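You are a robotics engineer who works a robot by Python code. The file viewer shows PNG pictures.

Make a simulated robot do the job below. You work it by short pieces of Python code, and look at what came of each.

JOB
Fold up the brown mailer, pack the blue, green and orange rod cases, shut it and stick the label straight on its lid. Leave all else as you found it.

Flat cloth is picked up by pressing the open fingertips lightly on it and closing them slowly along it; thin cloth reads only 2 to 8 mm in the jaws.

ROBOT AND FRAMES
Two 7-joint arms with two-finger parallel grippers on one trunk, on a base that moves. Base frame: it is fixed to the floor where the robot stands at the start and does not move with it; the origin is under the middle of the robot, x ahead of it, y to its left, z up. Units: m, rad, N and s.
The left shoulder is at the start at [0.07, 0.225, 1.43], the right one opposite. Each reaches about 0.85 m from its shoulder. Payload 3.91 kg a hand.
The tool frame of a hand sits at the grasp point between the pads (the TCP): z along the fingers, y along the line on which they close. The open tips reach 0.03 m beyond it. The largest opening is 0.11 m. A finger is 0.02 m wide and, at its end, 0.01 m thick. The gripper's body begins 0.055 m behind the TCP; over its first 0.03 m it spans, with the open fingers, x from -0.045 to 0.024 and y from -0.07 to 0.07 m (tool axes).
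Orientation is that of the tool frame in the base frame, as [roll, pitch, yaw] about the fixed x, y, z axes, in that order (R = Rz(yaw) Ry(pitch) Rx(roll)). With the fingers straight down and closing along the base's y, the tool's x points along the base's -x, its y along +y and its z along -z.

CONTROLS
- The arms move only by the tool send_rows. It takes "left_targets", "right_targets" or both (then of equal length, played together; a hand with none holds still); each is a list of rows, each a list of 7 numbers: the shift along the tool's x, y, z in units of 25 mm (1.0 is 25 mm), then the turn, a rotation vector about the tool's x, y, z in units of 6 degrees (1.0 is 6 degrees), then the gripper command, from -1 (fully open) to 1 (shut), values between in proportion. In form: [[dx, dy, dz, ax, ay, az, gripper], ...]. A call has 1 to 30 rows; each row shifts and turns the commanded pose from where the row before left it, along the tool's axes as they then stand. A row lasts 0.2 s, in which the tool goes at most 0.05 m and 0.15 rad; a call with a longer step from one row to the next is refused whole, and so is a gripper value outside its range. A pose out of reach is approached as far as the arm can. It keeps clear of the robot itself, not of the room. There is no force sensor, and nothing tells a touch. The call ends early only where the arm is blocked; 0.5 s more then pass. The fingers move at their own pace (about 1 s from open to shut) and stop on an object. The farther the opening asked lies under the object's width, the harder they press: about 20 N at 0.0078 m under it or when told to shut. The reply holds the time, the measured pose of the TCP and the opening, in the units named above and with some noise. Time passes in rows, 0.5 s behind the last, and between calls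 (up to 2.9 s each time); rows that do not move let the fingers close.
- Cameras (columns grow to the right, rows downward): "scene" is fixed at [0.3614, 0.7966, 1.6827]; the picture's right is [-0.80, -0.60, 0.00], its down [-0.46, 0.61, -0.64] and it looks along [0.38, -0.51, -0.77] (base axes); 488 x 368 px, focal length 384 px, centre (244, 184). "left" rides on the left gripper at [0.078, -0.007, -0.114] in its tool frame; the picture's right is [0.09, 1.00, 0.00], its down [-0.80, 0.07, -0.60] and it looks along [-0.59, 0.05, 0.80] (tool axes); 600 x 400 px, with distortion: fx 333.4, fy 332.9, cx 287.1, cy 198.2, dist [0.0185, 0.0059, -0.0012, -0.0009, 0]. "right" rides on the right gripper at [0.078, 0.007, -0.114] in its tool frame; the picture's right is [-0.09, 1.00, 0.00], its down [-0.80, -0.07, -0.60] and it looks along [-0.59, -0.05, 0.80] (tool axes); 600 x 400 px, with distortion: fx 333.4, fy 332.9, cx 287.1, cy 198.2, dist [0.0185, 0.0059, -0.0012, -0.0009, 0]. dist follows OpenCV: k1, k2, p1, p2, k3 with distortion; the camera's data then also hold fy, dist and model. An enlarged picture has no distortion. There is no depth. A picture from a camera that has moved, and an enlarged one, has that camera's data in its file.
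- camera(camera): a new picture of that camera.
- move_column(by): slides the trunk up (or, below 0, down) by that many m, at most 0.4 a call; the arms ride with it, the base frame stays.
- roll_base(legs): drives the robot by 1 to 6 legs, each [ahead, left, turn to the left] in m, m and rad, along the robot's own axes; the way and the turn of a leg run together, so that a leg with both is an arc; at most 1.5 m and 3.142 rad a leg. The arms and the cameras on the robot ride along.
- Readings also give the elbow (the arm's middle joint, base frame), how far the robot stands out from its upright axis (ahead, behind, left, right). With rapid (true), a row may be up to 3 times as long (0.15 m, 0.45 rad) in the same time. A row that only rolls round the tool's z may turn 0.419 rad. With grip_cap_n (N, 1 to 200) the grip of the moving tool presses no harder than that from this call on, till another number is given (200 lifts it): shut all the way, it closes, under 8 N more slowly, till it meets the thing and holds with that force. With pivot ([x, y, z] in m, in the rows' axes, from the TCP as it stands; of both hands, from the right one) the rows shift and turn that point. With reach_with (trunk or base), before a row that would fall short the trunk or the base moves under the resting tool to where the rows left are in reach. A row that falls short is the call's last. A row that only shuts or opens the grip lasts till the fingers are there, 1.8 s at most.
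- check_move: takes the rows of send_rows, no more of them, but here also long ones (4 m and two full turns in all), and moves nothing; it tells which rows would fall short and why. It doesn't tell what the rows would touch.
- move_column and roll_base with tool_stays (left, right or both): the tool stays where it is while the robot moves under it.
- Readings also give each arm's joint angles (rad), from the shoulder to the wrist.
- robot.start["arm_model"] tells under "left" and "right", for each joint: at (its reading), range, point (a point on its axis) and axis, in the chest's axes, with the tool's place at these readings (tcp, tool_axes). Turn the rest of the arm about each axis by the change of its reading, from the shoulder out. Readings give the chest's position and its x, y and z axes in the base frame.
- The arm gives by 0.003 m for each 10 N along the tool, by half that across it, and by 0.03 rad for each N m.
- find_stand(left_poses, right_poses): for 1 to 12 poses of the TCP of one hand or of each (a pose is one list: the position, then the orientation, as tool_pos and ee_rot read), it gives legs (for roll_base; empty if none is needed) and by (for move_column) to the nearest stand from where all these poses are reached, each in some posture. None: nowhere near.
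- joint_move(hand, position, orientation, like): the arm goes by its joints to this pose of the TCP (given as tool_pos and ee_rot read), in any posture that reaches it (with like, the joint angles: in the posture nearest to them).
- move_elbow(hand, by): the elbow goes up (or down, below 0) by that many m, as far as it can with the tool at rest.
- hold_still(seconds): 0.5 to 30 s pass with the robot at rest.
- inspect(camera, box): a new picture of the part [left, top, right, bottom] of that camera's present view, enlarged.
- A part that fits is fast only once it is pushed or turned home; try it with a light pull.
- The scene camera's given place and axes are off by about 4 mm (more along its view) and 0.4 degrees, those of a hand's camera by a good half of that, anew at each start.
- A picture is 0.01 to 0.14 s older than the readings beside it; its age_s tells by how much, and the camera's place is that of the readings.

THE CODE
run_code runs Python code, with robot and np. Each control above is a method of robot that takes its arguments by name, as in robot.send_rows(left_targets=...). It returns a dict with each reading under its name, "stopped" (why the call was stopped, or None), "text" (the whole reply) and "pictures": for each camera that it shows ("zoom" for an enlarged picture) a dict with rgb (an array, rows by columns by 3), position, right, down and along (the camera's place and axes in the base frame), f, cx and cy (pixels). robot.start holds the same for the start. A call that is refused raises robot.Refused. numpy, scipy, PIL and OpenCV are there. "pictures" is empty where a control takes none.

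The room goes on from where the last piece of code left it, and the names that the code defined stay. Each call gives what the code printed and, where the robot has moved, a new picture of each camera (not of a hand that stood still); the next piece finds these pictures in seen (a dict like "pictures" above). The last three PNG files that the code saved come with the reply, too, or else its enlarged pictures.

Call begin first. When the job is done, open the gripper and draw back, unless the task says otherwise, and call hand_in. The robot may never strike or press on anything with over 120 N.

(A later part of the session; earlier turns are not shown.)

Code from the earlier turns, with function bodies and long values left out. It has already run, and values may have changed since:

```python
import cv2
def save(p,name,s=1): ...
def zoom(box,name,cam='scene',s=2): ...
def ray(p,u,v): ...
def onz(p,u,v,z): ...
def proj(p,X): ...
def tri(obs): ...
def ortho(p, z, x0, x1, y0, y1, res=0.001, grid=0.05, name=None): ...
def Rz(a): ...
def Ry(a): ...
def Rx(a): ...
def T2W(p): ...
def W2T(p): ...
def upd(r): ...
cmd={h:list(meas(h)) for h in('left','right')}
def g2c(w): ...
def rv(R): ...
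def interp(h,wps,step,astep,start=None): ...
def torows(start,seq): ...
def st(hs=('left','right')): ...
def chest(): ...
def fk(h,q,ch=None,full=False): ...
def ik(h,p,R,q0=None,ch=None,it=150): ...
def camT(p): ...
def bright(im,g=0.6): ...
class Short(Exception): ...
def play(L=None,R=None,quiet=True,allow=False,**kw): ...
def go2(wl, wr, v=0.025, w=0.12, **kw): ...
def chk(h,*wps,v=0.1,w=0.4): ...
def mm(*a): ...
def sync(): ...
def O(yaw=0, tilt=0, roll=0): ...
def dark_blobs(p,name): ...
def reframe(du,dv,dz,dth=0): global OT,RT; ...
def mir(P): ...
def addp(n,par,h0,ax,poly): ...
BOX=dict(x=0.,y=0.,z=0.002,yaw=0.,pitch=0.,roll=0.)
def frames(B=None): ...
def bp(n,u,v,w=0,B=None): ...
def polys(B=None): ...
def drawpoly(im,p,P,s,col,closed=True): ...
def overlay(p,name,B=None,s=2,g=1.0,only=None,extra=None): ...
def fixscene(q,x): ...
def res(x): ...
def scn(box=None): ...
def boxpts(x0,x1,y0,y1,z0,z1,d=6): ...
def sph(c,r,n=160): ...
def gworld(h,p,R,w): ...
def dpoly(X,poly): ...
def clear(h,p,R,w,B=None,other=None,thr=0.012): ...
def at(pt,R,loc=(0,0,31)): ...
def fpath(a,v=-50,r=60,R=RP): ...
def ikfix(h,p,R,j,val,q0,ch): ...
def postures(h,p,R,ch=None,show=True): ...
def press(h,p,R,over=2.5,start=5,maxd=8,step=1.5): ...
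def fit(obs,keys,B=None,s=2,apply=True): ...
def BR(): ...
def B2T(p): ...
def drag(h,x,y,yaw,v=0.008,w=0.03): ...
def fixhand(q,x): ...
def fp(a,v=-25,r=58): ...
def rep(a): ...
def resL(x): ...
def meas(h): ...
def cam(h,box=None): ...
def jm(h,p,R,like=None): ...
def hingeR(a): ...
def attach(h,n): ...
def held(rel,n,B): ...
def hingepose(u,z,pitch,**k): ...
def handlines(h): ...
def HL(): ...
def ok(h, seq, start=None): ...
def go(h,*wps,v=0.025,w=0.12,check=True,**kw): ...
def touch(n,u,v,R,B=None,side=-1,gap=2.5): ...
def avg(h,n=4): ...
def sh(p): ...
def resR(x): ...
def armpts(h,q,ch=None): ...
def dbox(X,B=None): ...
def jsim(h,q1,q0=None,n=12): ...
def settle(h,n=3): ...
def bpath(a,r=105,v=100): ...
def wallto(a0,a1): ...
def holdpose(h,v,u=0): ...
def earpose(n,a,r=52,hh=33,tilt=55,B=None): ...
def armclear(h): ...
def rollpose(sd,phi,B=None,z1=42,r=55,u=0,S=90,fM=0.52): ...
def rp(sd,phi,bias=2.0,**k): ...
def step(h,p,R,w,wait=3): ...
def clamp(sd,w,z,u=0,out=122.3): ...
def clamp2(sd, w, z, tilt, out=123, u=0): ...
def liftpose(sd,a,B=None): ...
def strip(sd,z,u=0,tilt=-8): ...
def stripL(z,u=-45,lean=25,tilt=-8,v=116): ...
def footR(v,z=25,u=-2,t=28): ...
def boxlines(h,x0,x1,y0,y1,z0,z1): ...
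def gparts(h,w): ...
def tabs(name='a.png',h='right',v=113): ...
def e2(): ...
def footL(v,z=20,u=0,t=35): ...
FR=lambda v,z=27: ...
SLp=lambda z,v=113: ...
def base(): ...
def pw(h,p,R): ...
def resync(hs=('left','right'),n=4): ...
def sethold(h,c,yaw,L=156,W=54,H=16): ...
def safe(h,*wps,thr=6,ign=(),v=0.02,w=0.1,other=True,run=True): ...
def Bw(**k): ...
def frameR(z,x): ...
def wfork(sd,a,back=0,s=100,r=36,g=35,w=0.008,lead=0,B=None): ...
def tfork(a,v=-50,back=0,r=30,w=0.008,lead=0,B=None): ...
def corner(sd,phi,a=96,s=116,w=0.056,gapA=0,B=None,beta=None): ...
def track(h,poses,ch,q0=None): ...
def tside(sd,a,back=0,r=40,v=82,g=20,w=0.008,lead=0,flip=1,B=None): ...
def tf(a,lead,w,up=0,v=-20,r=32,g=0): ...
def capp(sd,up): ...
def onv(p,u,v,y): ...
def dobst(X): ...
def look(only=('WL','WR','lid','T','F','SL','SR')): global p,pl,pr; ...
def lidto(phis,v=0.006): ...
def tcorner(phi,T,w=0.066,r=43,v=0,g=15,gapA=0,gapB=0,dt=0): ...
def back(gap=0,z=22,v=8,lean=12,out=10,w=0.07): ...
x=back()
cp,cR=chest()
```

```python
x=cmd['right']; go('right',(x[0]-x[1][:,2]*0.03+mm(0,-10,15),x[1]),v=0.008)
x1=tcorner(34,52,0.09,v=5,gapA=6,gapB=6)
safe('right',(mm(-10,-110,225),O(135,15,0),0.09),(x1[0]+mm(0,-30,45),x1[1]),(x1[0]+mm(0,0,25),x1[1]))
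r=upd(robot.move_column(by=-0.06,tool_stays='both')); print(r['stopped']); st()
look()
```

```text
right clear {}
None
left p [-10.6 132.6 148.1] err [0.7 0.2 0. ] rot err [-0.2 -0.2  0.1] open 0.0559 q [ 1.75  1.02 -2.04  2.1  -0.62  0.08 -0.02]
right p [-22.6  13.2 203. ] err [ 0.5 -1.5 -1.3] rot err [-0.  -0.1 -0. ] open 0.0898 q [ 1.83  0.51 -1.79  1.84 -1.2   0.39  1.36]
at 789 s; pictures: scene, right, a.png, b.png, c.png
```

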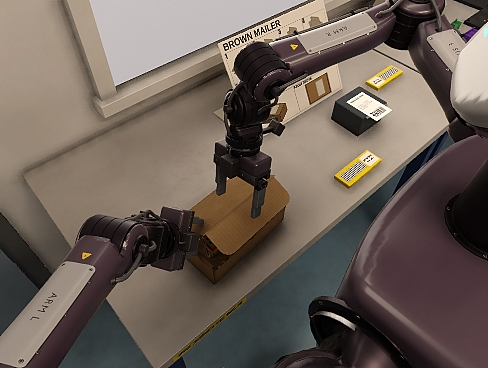

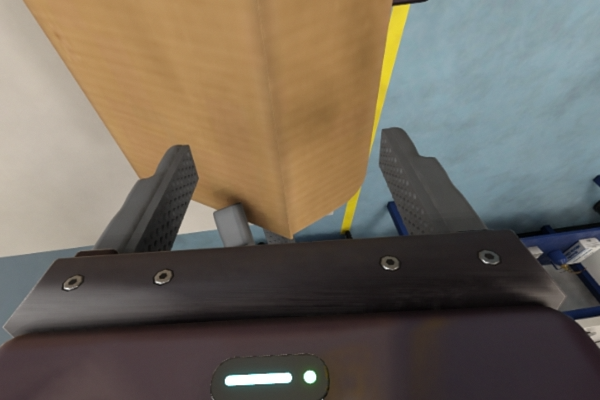

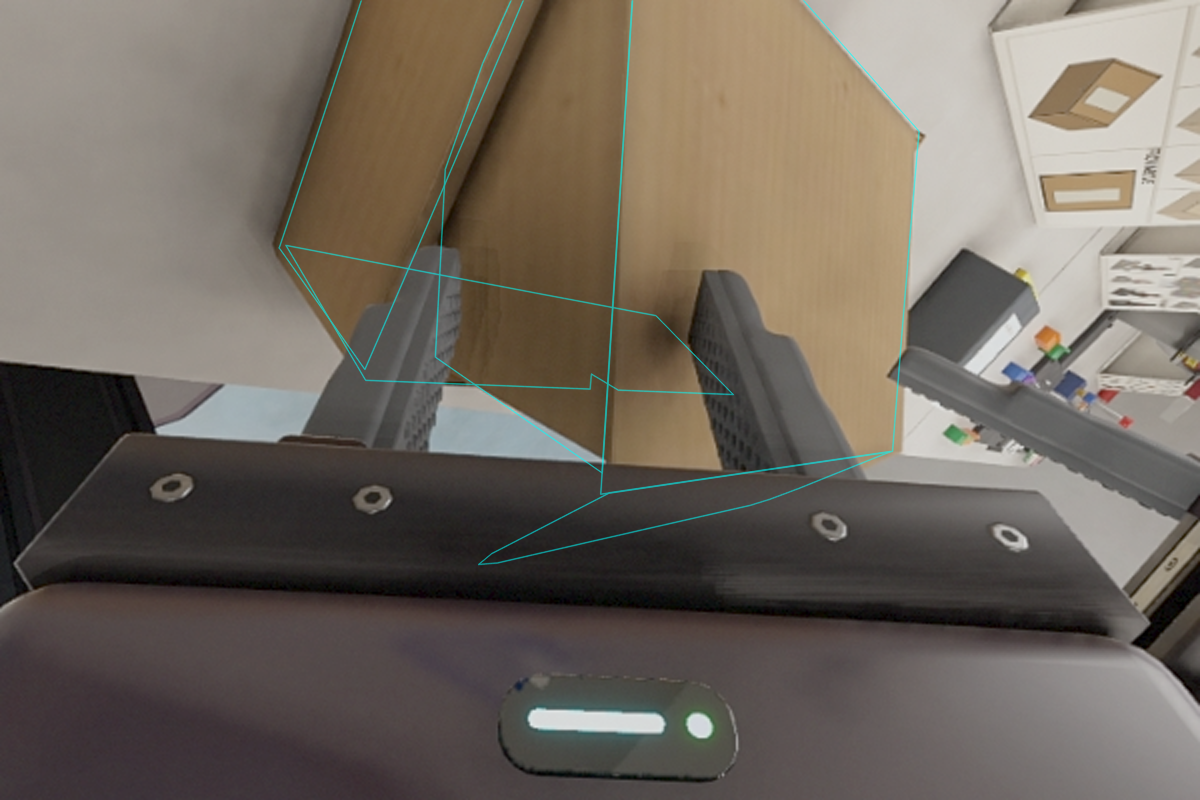

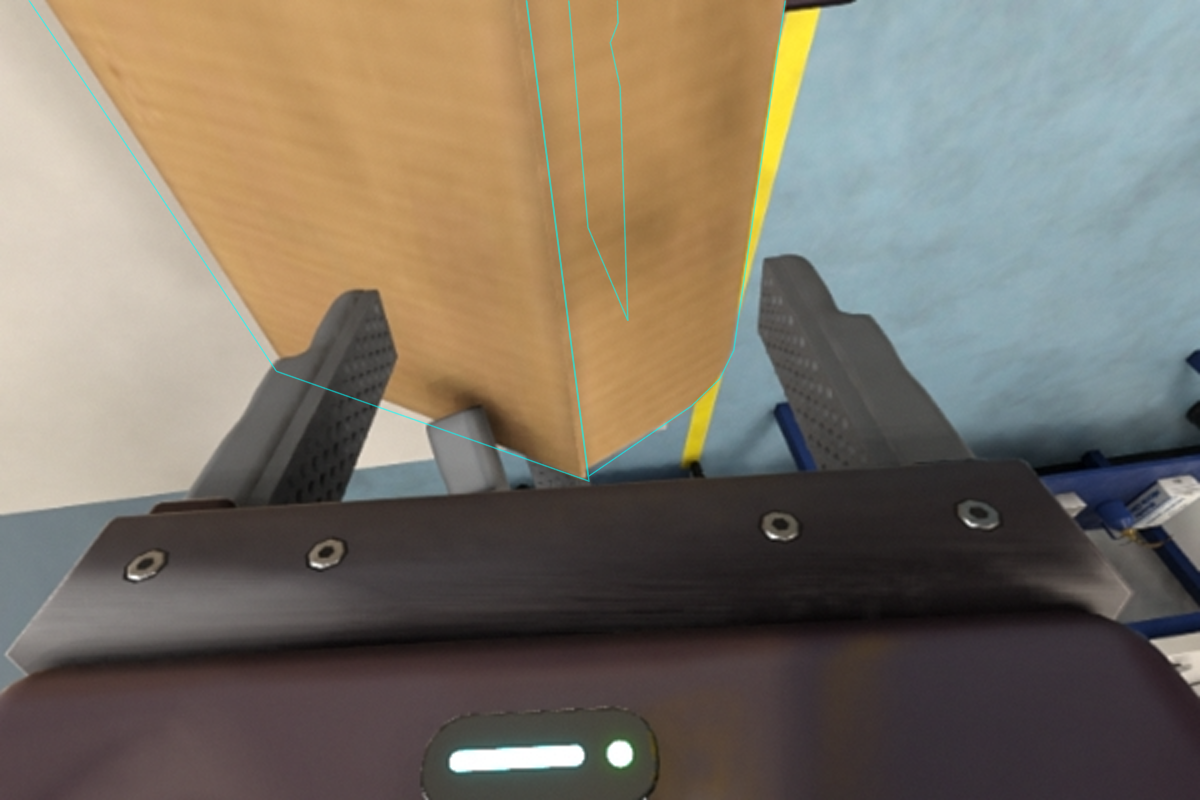

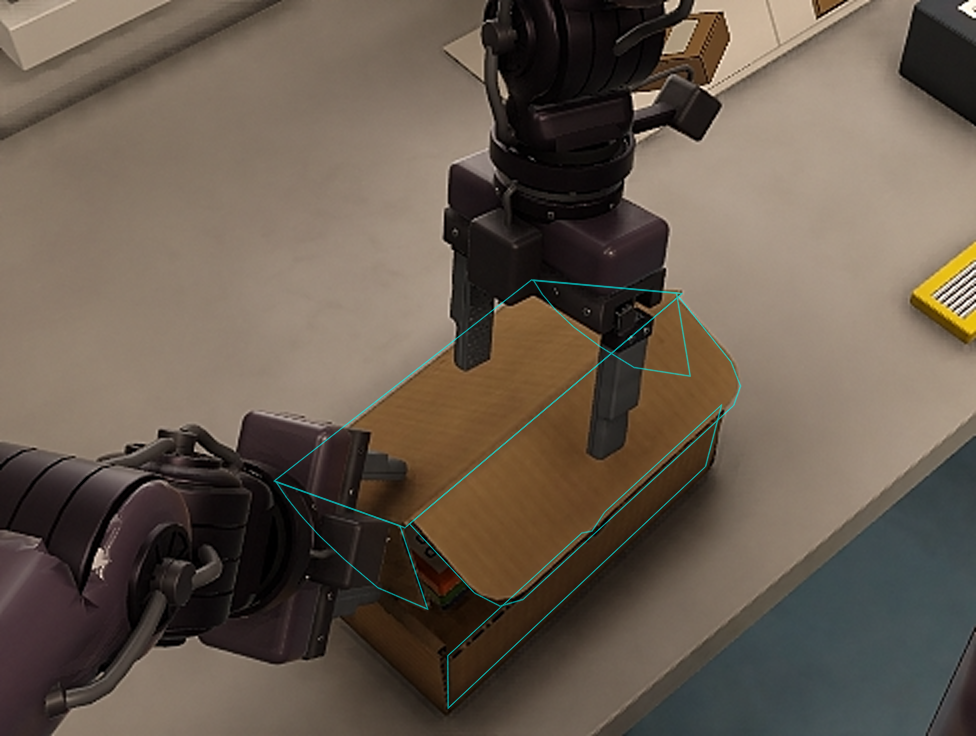

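```python
go('right',x1,v=0.006); go('right',tcorner(33,57,0.082,v=5),v=0.003); play(R=[tcorner(33,57,0.082,v=5)]*3)
BOX.update(lid=180-BOX['B']-33,T=59)
x=cmd['left']; go('left',(x[0]+mm(0,6,8),x[1]),v=0.003); go('left',(x[0]-x[1][:,2]*0.05+mm(0,15,15),x[1]),v=0.01)
xb=back(gap=14,v=25,out=20)
safe('left',(mm(70,190,160),xb[1],0.07),(xb[0]+mm(10,30,70),xb[1]),xb,thr=5)
st(); look()
```

```text
left clear {'f/table': 2.7}
Traceback (most recent call last):
  File "code172", line 6, in <module>
    safe('left',(mm(70,190,160),xb[1],0.07),(xb[0]+mm(10,30,70),xb[1]),xb,thr=5)
    ~~~~^^^^^^^^^^^^^^^^^^^^^^^^^^^^^^^^^^^^^^^^^^^^^^^^^^^^^^^^^^^^^^^^^^^^^^^^
  File "code127", line 18, in safe
    if bad: raise Exception('too close %s'%bad)
            ^^^^^^^^^^^^^^^^^^^^^^^^^^^^^^^^^^^
Exception: too close {'f/table': 2.7}
at 795 s; pictures: scene, right, left
```

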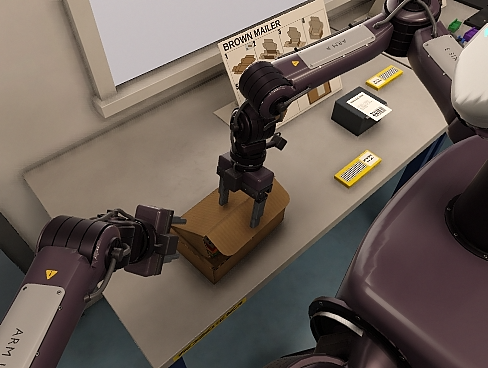

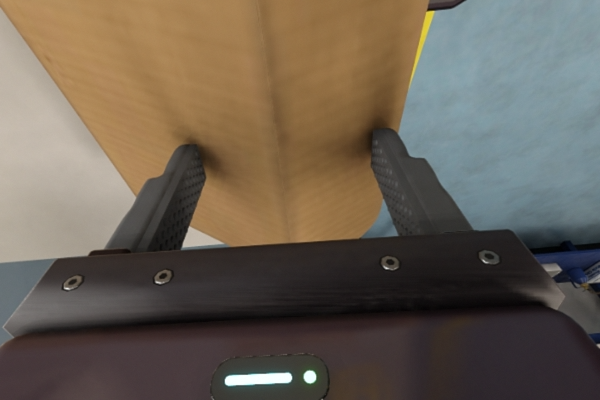

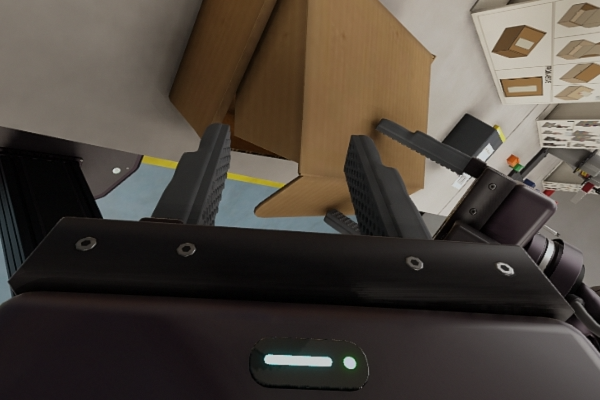

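```python
bk=lambda g:back(gap=g,z=30,v=22,out=20)
xb=bk(14)
safe('left',(mm(70,190,160),xb[1],0.07),(xb[0]+mm(10,30,70),xb[1]),xb,thr=5)
print(armclear('left')); st()
pl=cam('left'); overlay(pl,'a.png',g=0.6,s=2,only=['B','base','lid'],extra=handlines('left'))
p=scn([130,100,320,290]); overlay(p,'c.png',only=['lid','T','F','B'],extra=HL())
```

```text
left clear {'f/table': 10.7}
146
left p [129.3  56.6  56.5] err [ 0.4  0.9 -0. ] rot err [ 0.3 -0.3 -0. ] open 0.0695 q [ 1.58  0.05 -2.18  0.87 -0.88  0.74 -0.55]
right p [-27.7  11.3 170.1] err [-1.5 -3.1 -0.2] rot err [0.1 0.  0. ] open 0.0817 q [ 1.78  0.53 -1.82  1.89 -1.14  0.26  1.37]
at 799 s; pictures: scene, left, a.png, c.png
```

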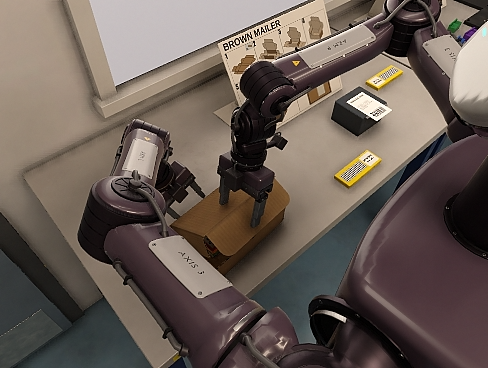

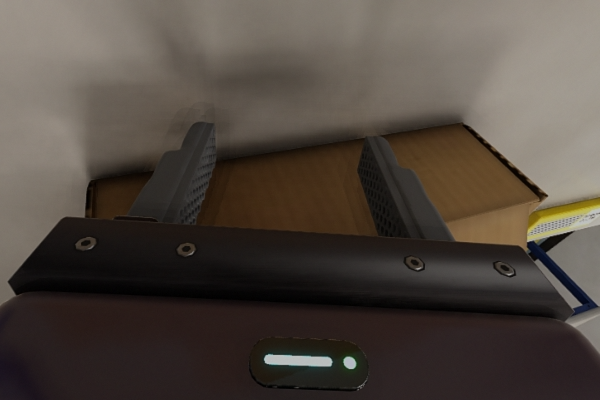

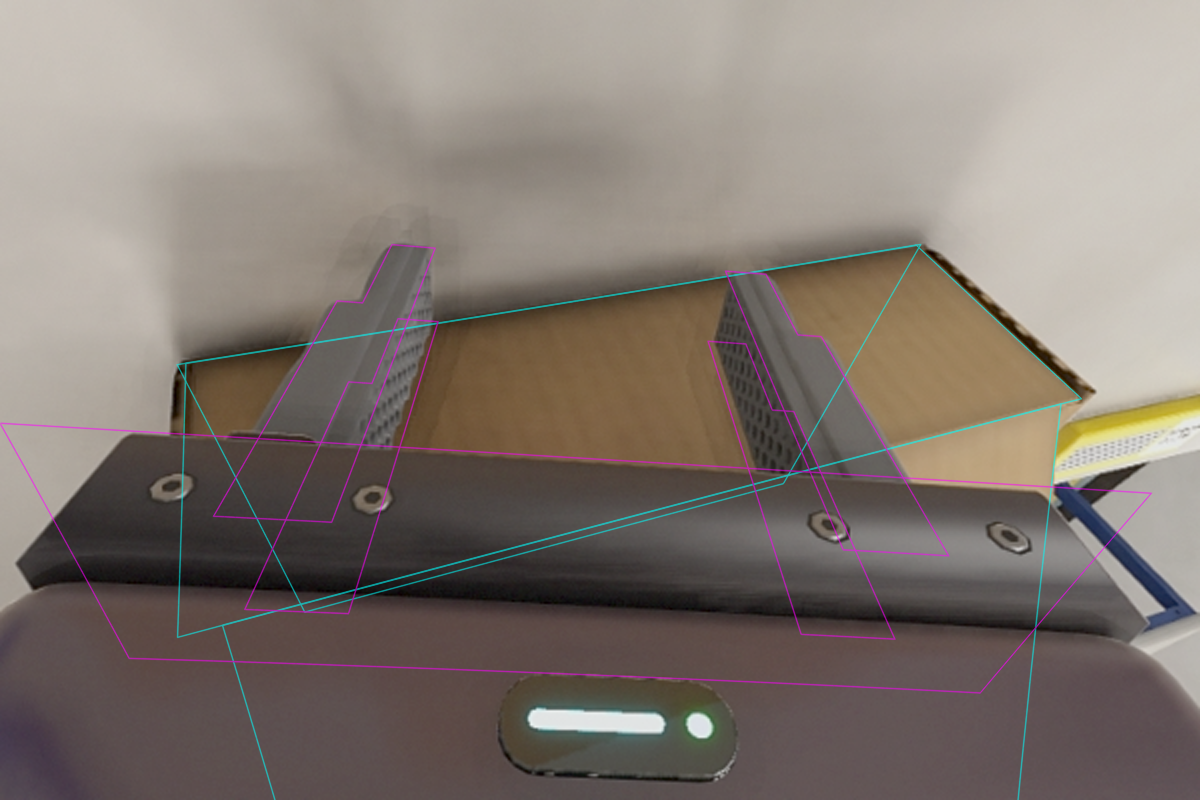

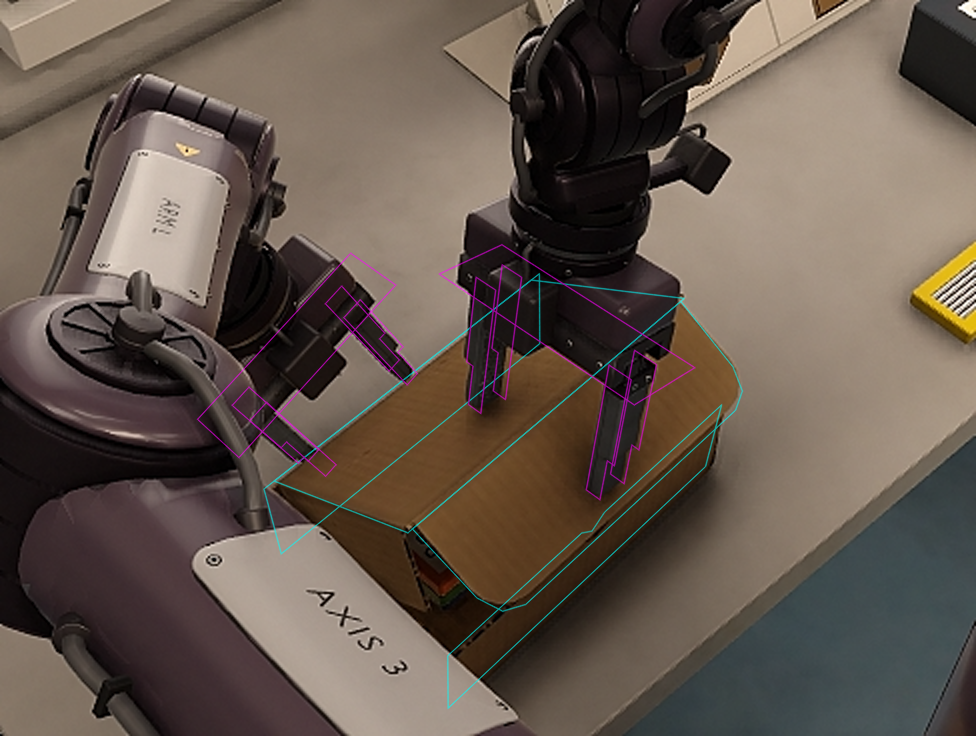

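```python
go('left',bk(0),v=0.003)
for T,w in((65,0.078),(73,0.074),(82,0.070),(91,0.066)):
    x=tcorner(33,T,w,v=5,dt=3); s=interp('right',[x],0.003,0.03); play(R=s+[s[-1]])
BOX.update(T=90); st()
pr=cam('right'); overlay(pr,'b.png',s=2,only=['lid','T','F'])
p=scn([170,150,320,290]); overlay(p,'c.png',only=['lid','T','F'])
```

```text
left p [114.9  55.1  56.8] err [-0.1  0.9  0.3] rot err [ 0.3 -0.3 -0. ] open 0.0695 q [ 1.58  0.1  -2.14  0.96 -0.88  0.68 -0.53]
right p [-24.9  12.7 159. ] err [-0.9 -1.9 -1.2] rot err [0.1 0.2 0.2] open 0.066 q [ 1.78  0.57 -1.86  2.05 -1.05 -0.04  1.4 ]
at 805 s; pictures: scene, right, left, b.png, c.png
```

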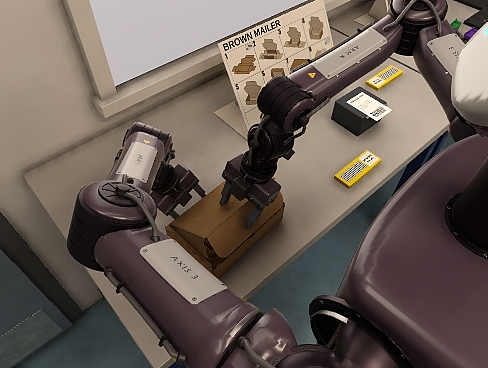

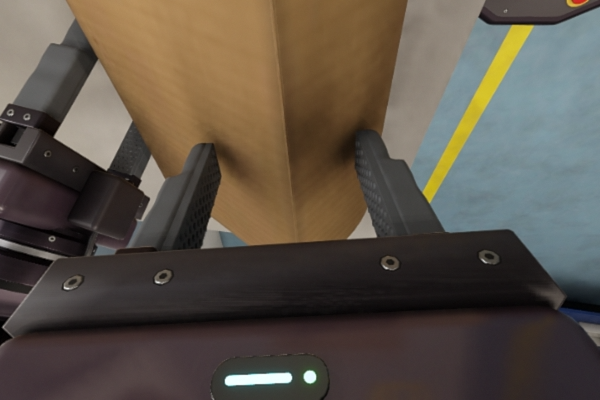

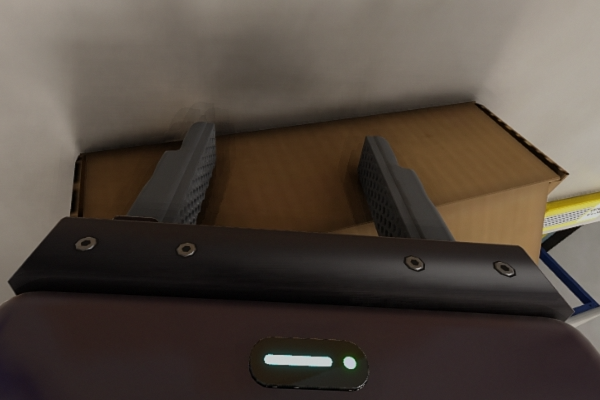

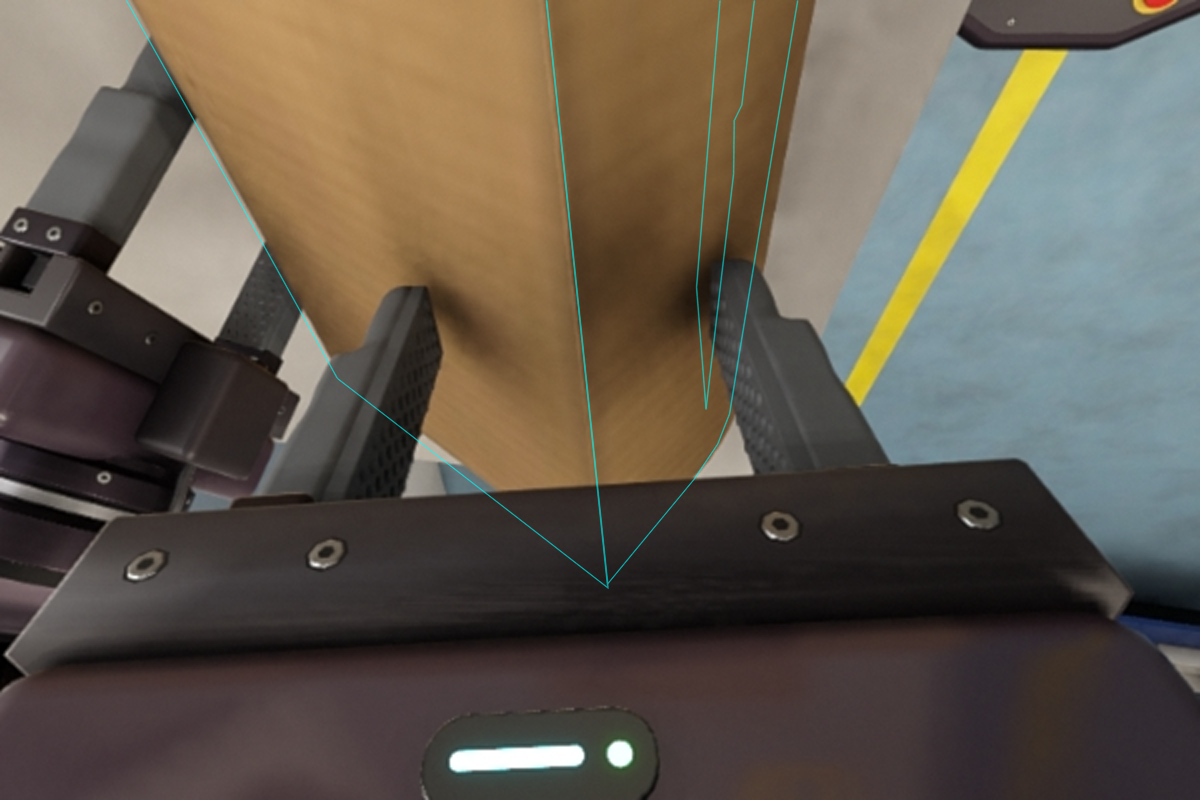

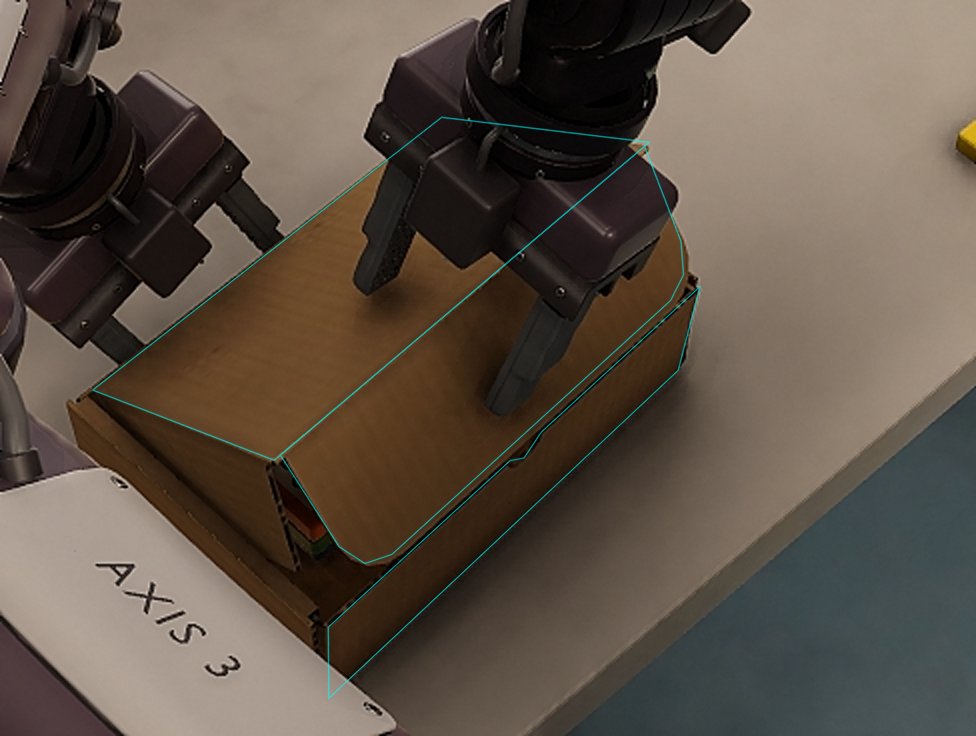

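```python
for T,w in((100,0.063),(109,0.060)):
    x=tcorner(32.5,T,w,v=5,dt=3); s=interp('right',[x],0.003,0.03); play(R=s+[s[-1]]*2)
print(tcorner.info)
BOX.update(T=104); st()
pr=cam('right'); overlay(pr,'b.png',s=2,only=['lid','T','F'])
p=scn([170,170,300,290]); overlay(p,'c.png',only=['lid','T','F']); save(p,'a.png',2)
```

```text
(52, 48)
left p [114.5  57.1  57.1] err [-0.5  2.9  0.6] rot err [ 0.3 -0.4 -0.1] open 0.0695 q [ 1.58  0.1  -2.14  0.96 -0.88  0.68 -0.53]
right p [-25.   12.3 150.5] err [-2.5 -2.5 -1.4] rot err [-0.   0.4  0.2] open 0.0604 q [ 1.77  0.58 -1.9   2.13 -1.   -0.27  1.4 ]
at 808 s; pictures: scene, right, b.png, c.png, a.png
```

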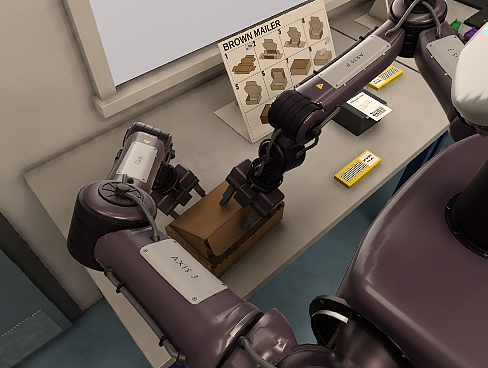

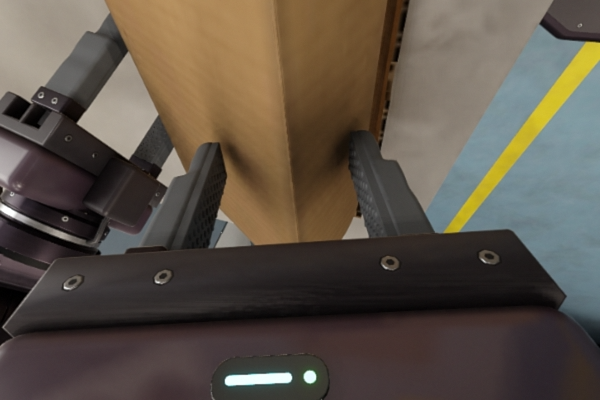

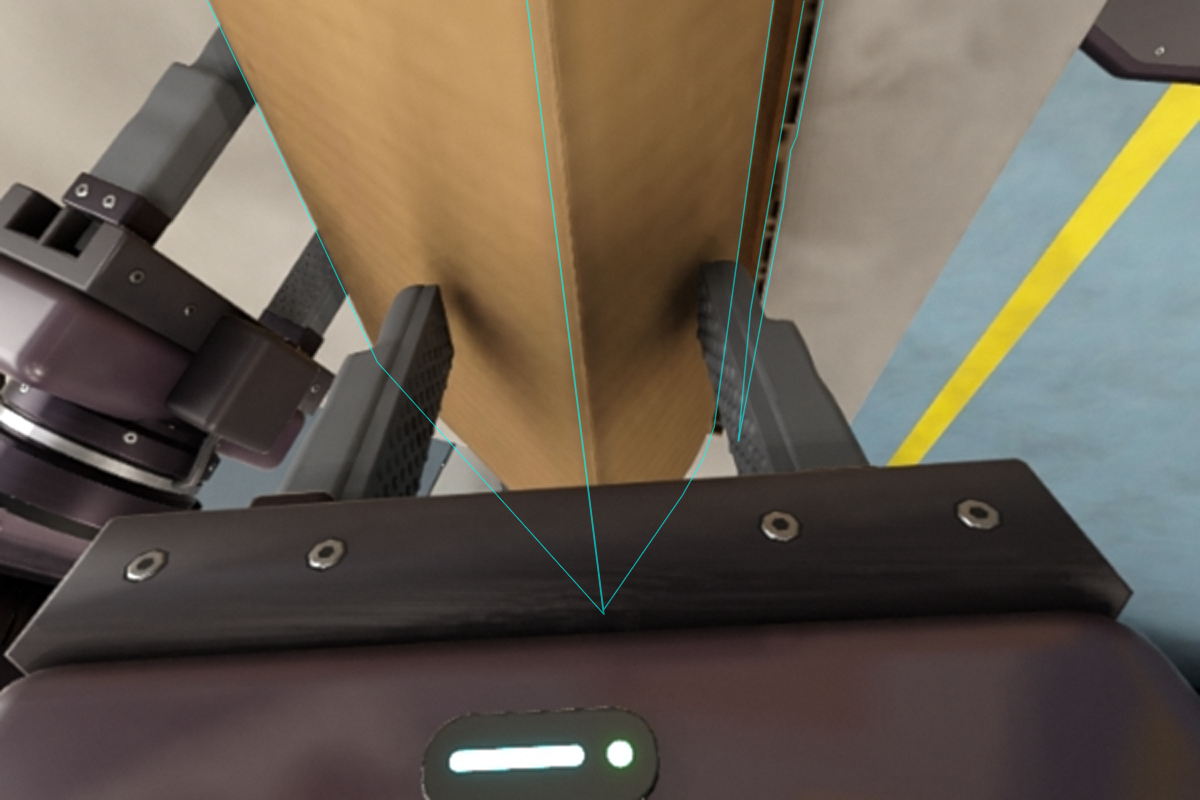

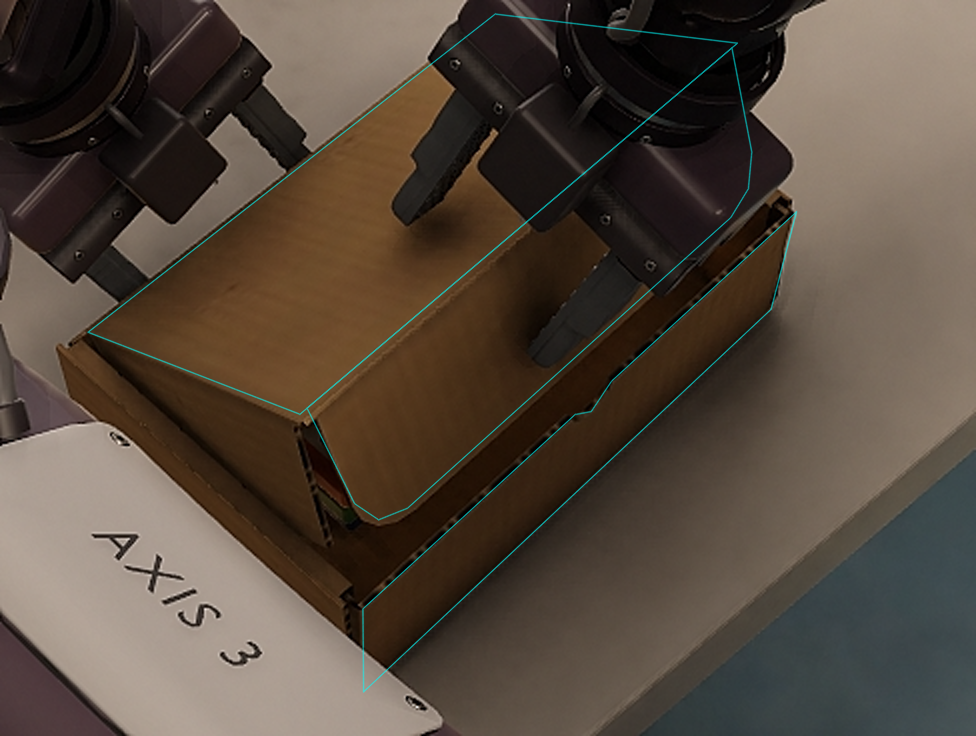

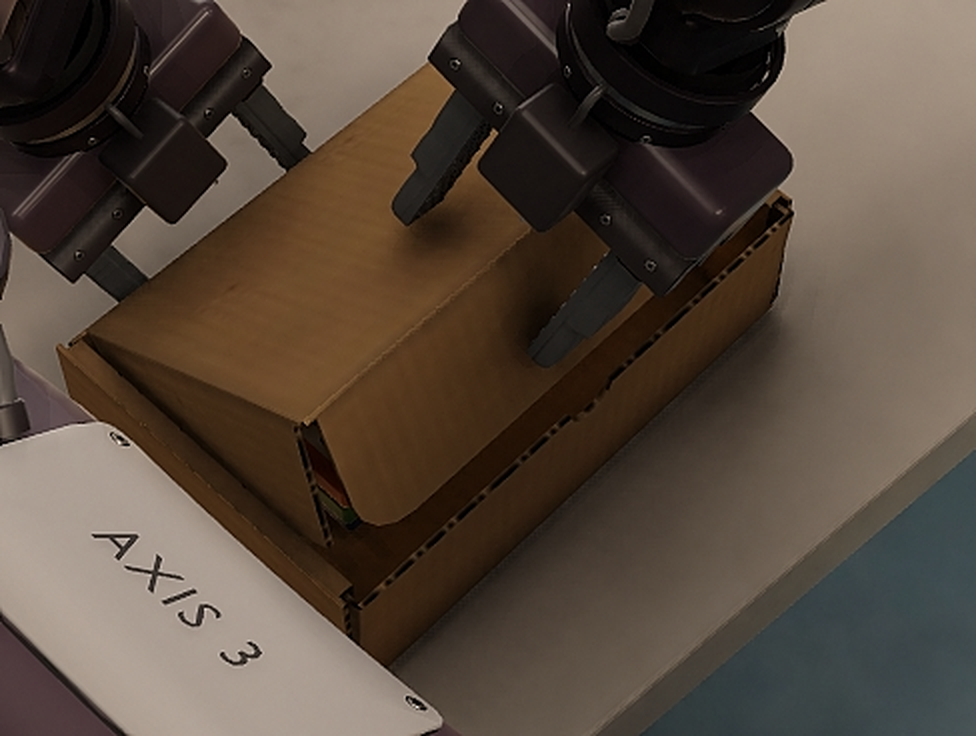

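```python
go('right',*[tcorner(f,108,0.060,v=5,dt=d) for f,d in((30,3.5),(27,4),(24,5),(22,6))],v=0.003,w=0.03)
BOX.update(lid=180-BOX['B']-21.5,T=103); st(['right']); print(clear('right',*cmd['right'],0.06))
pr=cam('right'); overlay(pr,'b.png',s=2,only=['lid','T','F'])
p=scn([170,170,300,290]); overlay(p,'c.png',only=['lid','T','F']); save(p,'a.png',2)
```

```text
right p [-33.7  11.9 129. ] err [-1.3 -1.9 -1.4] rot err [-0.   0.2  0.1] open 0.0601 q [ 1.71  0.58 -1.96  2.2  -0.94 -0.51  1.39]
{'f/F': 10.5, 'f/T': 0.0, 'f/lid': 2.3}
at 810 s; pictures: scene, right, b.png, c.png, a.png
```

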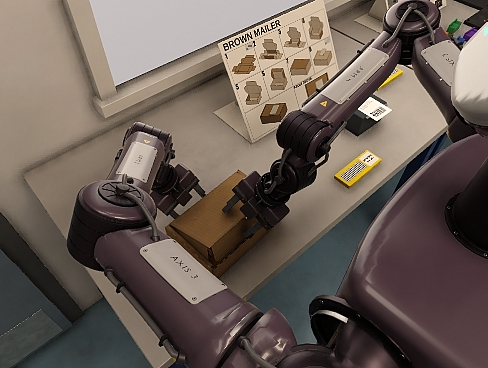

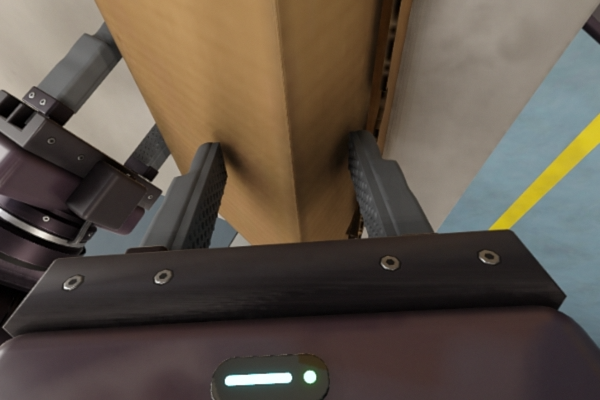

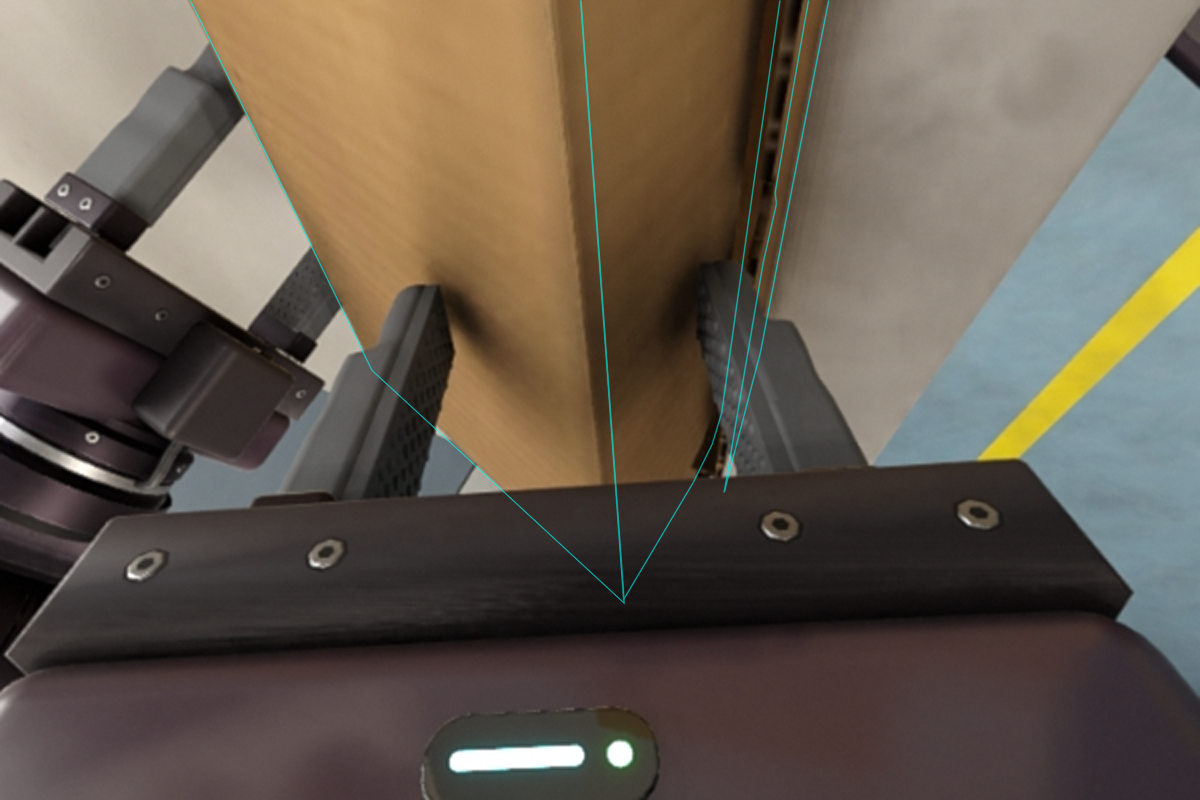

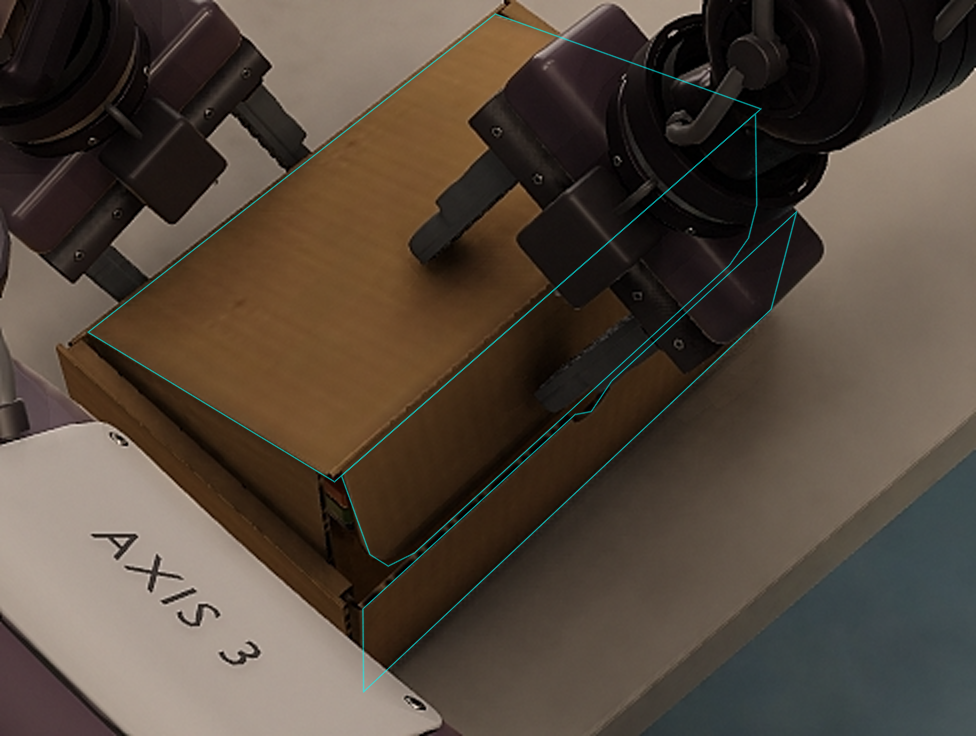

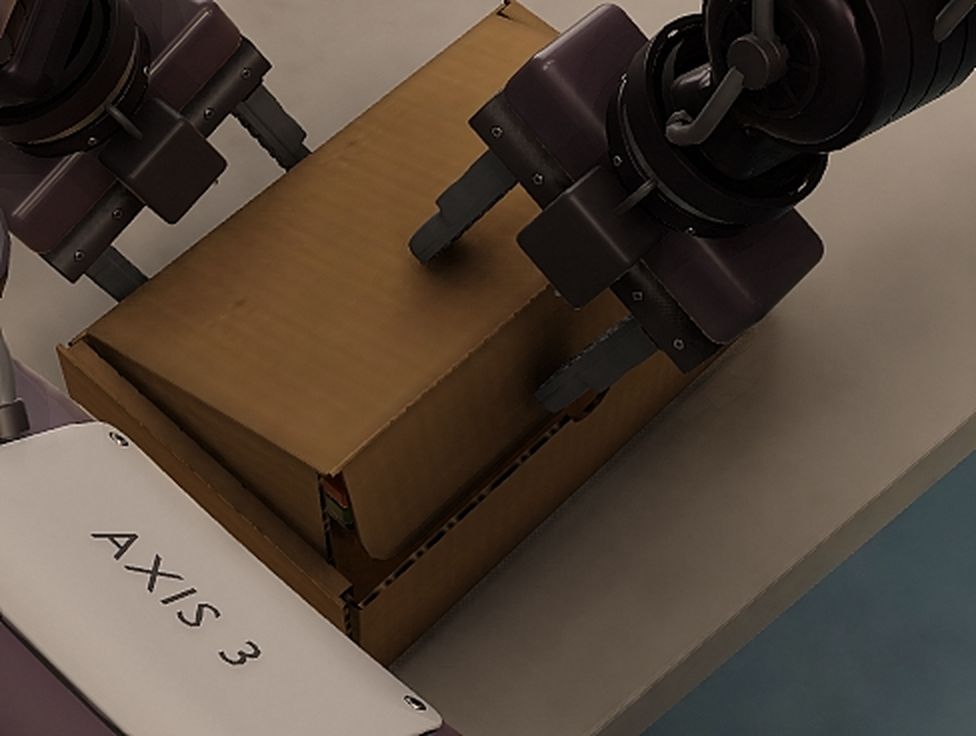

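```python
go('right',tcorner(20,106,0.060,v=5,dt=11),v=0.002,w=0.03); print(tcorner.info)
def apose(phi,s,tilt,w,v=5,g=15,dz=0):
    B=Bw(lid=180-BOX['B']-phi); Rl,tl=frames(B)['lid']; V=Rl[:,1]; gg=np.radians(g); t=np.radians(tilt)
    z=BR()@np.array([np.sin(t),0,-np.cos(t)]); R=frameR(z*np.cos(gg)+V*np.sin(gg),-V)
    G=gparts('right',w); fs=[G[k][G[k][:,2]>0.002]@R.T for k in('f+','f-')]
    if fs[0].mean(0)@Rl[:,0]>fs[1].mean(0)@Rl[:,0]: fs=fs[::-1]
    A=fs[0]; a=A[np.argmax(A@Rl[:,2])]; a0=R@mm(10,np.sign((R.T@A.mean(0))[1])*w*500,31)
    p=Rl@mm(151.5+s,v,-1.4)+tl-a0; p=p-Rl[:,2]*((a-a0)@Rl[:,2])
    return p+mm(0,0,dz),R,w
print(np.round(cmd['right'][0]*1000,1),np.round(np.degrees(np.arctan2((BR().T@cmd['right'][1])[0,2],-(BR().T@cmd['right'][1])[2,2])),1))
s0=151.5-tcorner.info[0]
path=[apose(20,s0,18,0.064),apose(19.5,s0+3,10,0.070),apose(19,s0+8,4,0.078)]
print([np.round(x[0]*1000,1) for x in path],[clear('right',*x,Bw(lid=180-BOX['B']-20,T=98)) for x in path])
```

```text
(54, 40)
[-31.   13.9 129.5] 22.0
[array([-31.7,  13.9, 131.7]), array([-34.4,  13.6, 136.8]), array([-40.5,  13. , 141.4])] [{'f/T': 1.8, 'f/lid': 1.4}, {'f/lid': 0.5}, {'f/lid': 0.3}]
at 811 s; pictures: scene, right
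```

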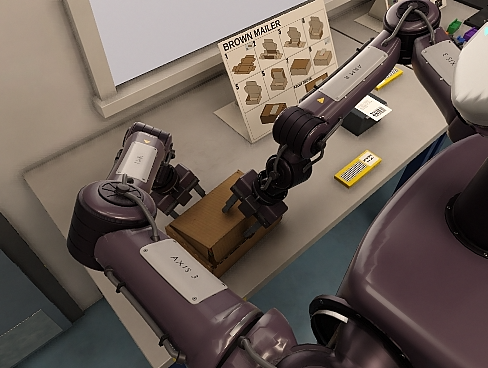

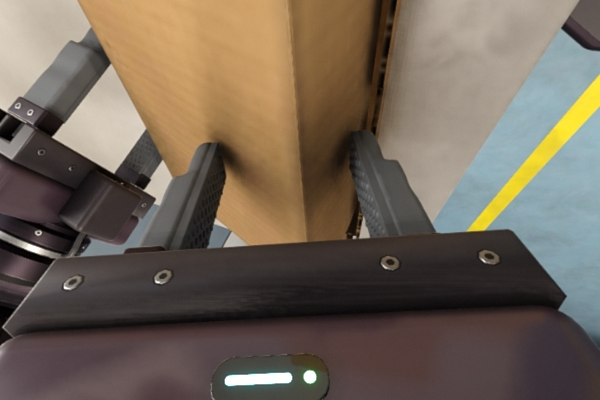

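```python
for x in path:
    s=interp('right',[x],0.003,0.04); play(R=s+[s[-1]])
p=scn([170,170,300,290]); save(p,'a.png',2)
path=[apose(f,s,4,0.078) for f,s in((17,110),(15,114),(12,118),(10,120))]
print([clear('right',*x,Bw(lid=180-BOX['B']-f,T=95)) for x,f in zip(path,(17,15,12,10))])
go('right',*path,v=0.003); st(['right'])
BOX.update(lid=180-BOX['B']-10,T=96)
pr=cam('right'); overlay(pr,'b.png',s=2,only=['lid','T','F'])
p=scn([170,170,300,290]); save(p,'c.png',2)
```

```text
[{'f/lid': 1.4}, {'f/lid': 1.4}, {'f/lid': 1.4}, {'f/lid': 1.4}]
right p [-60.1  10.5 127.1] err [-1.1 -0.6 -0.8] rot err [ 0.1 -0.1 -0.2] open 0.0787 q [ 1.7   0.57 -1.88  2.08 -1.04 -0.06  1.43]
at 817 s; pictures: scene, right, a.png, b.png, c.png
```

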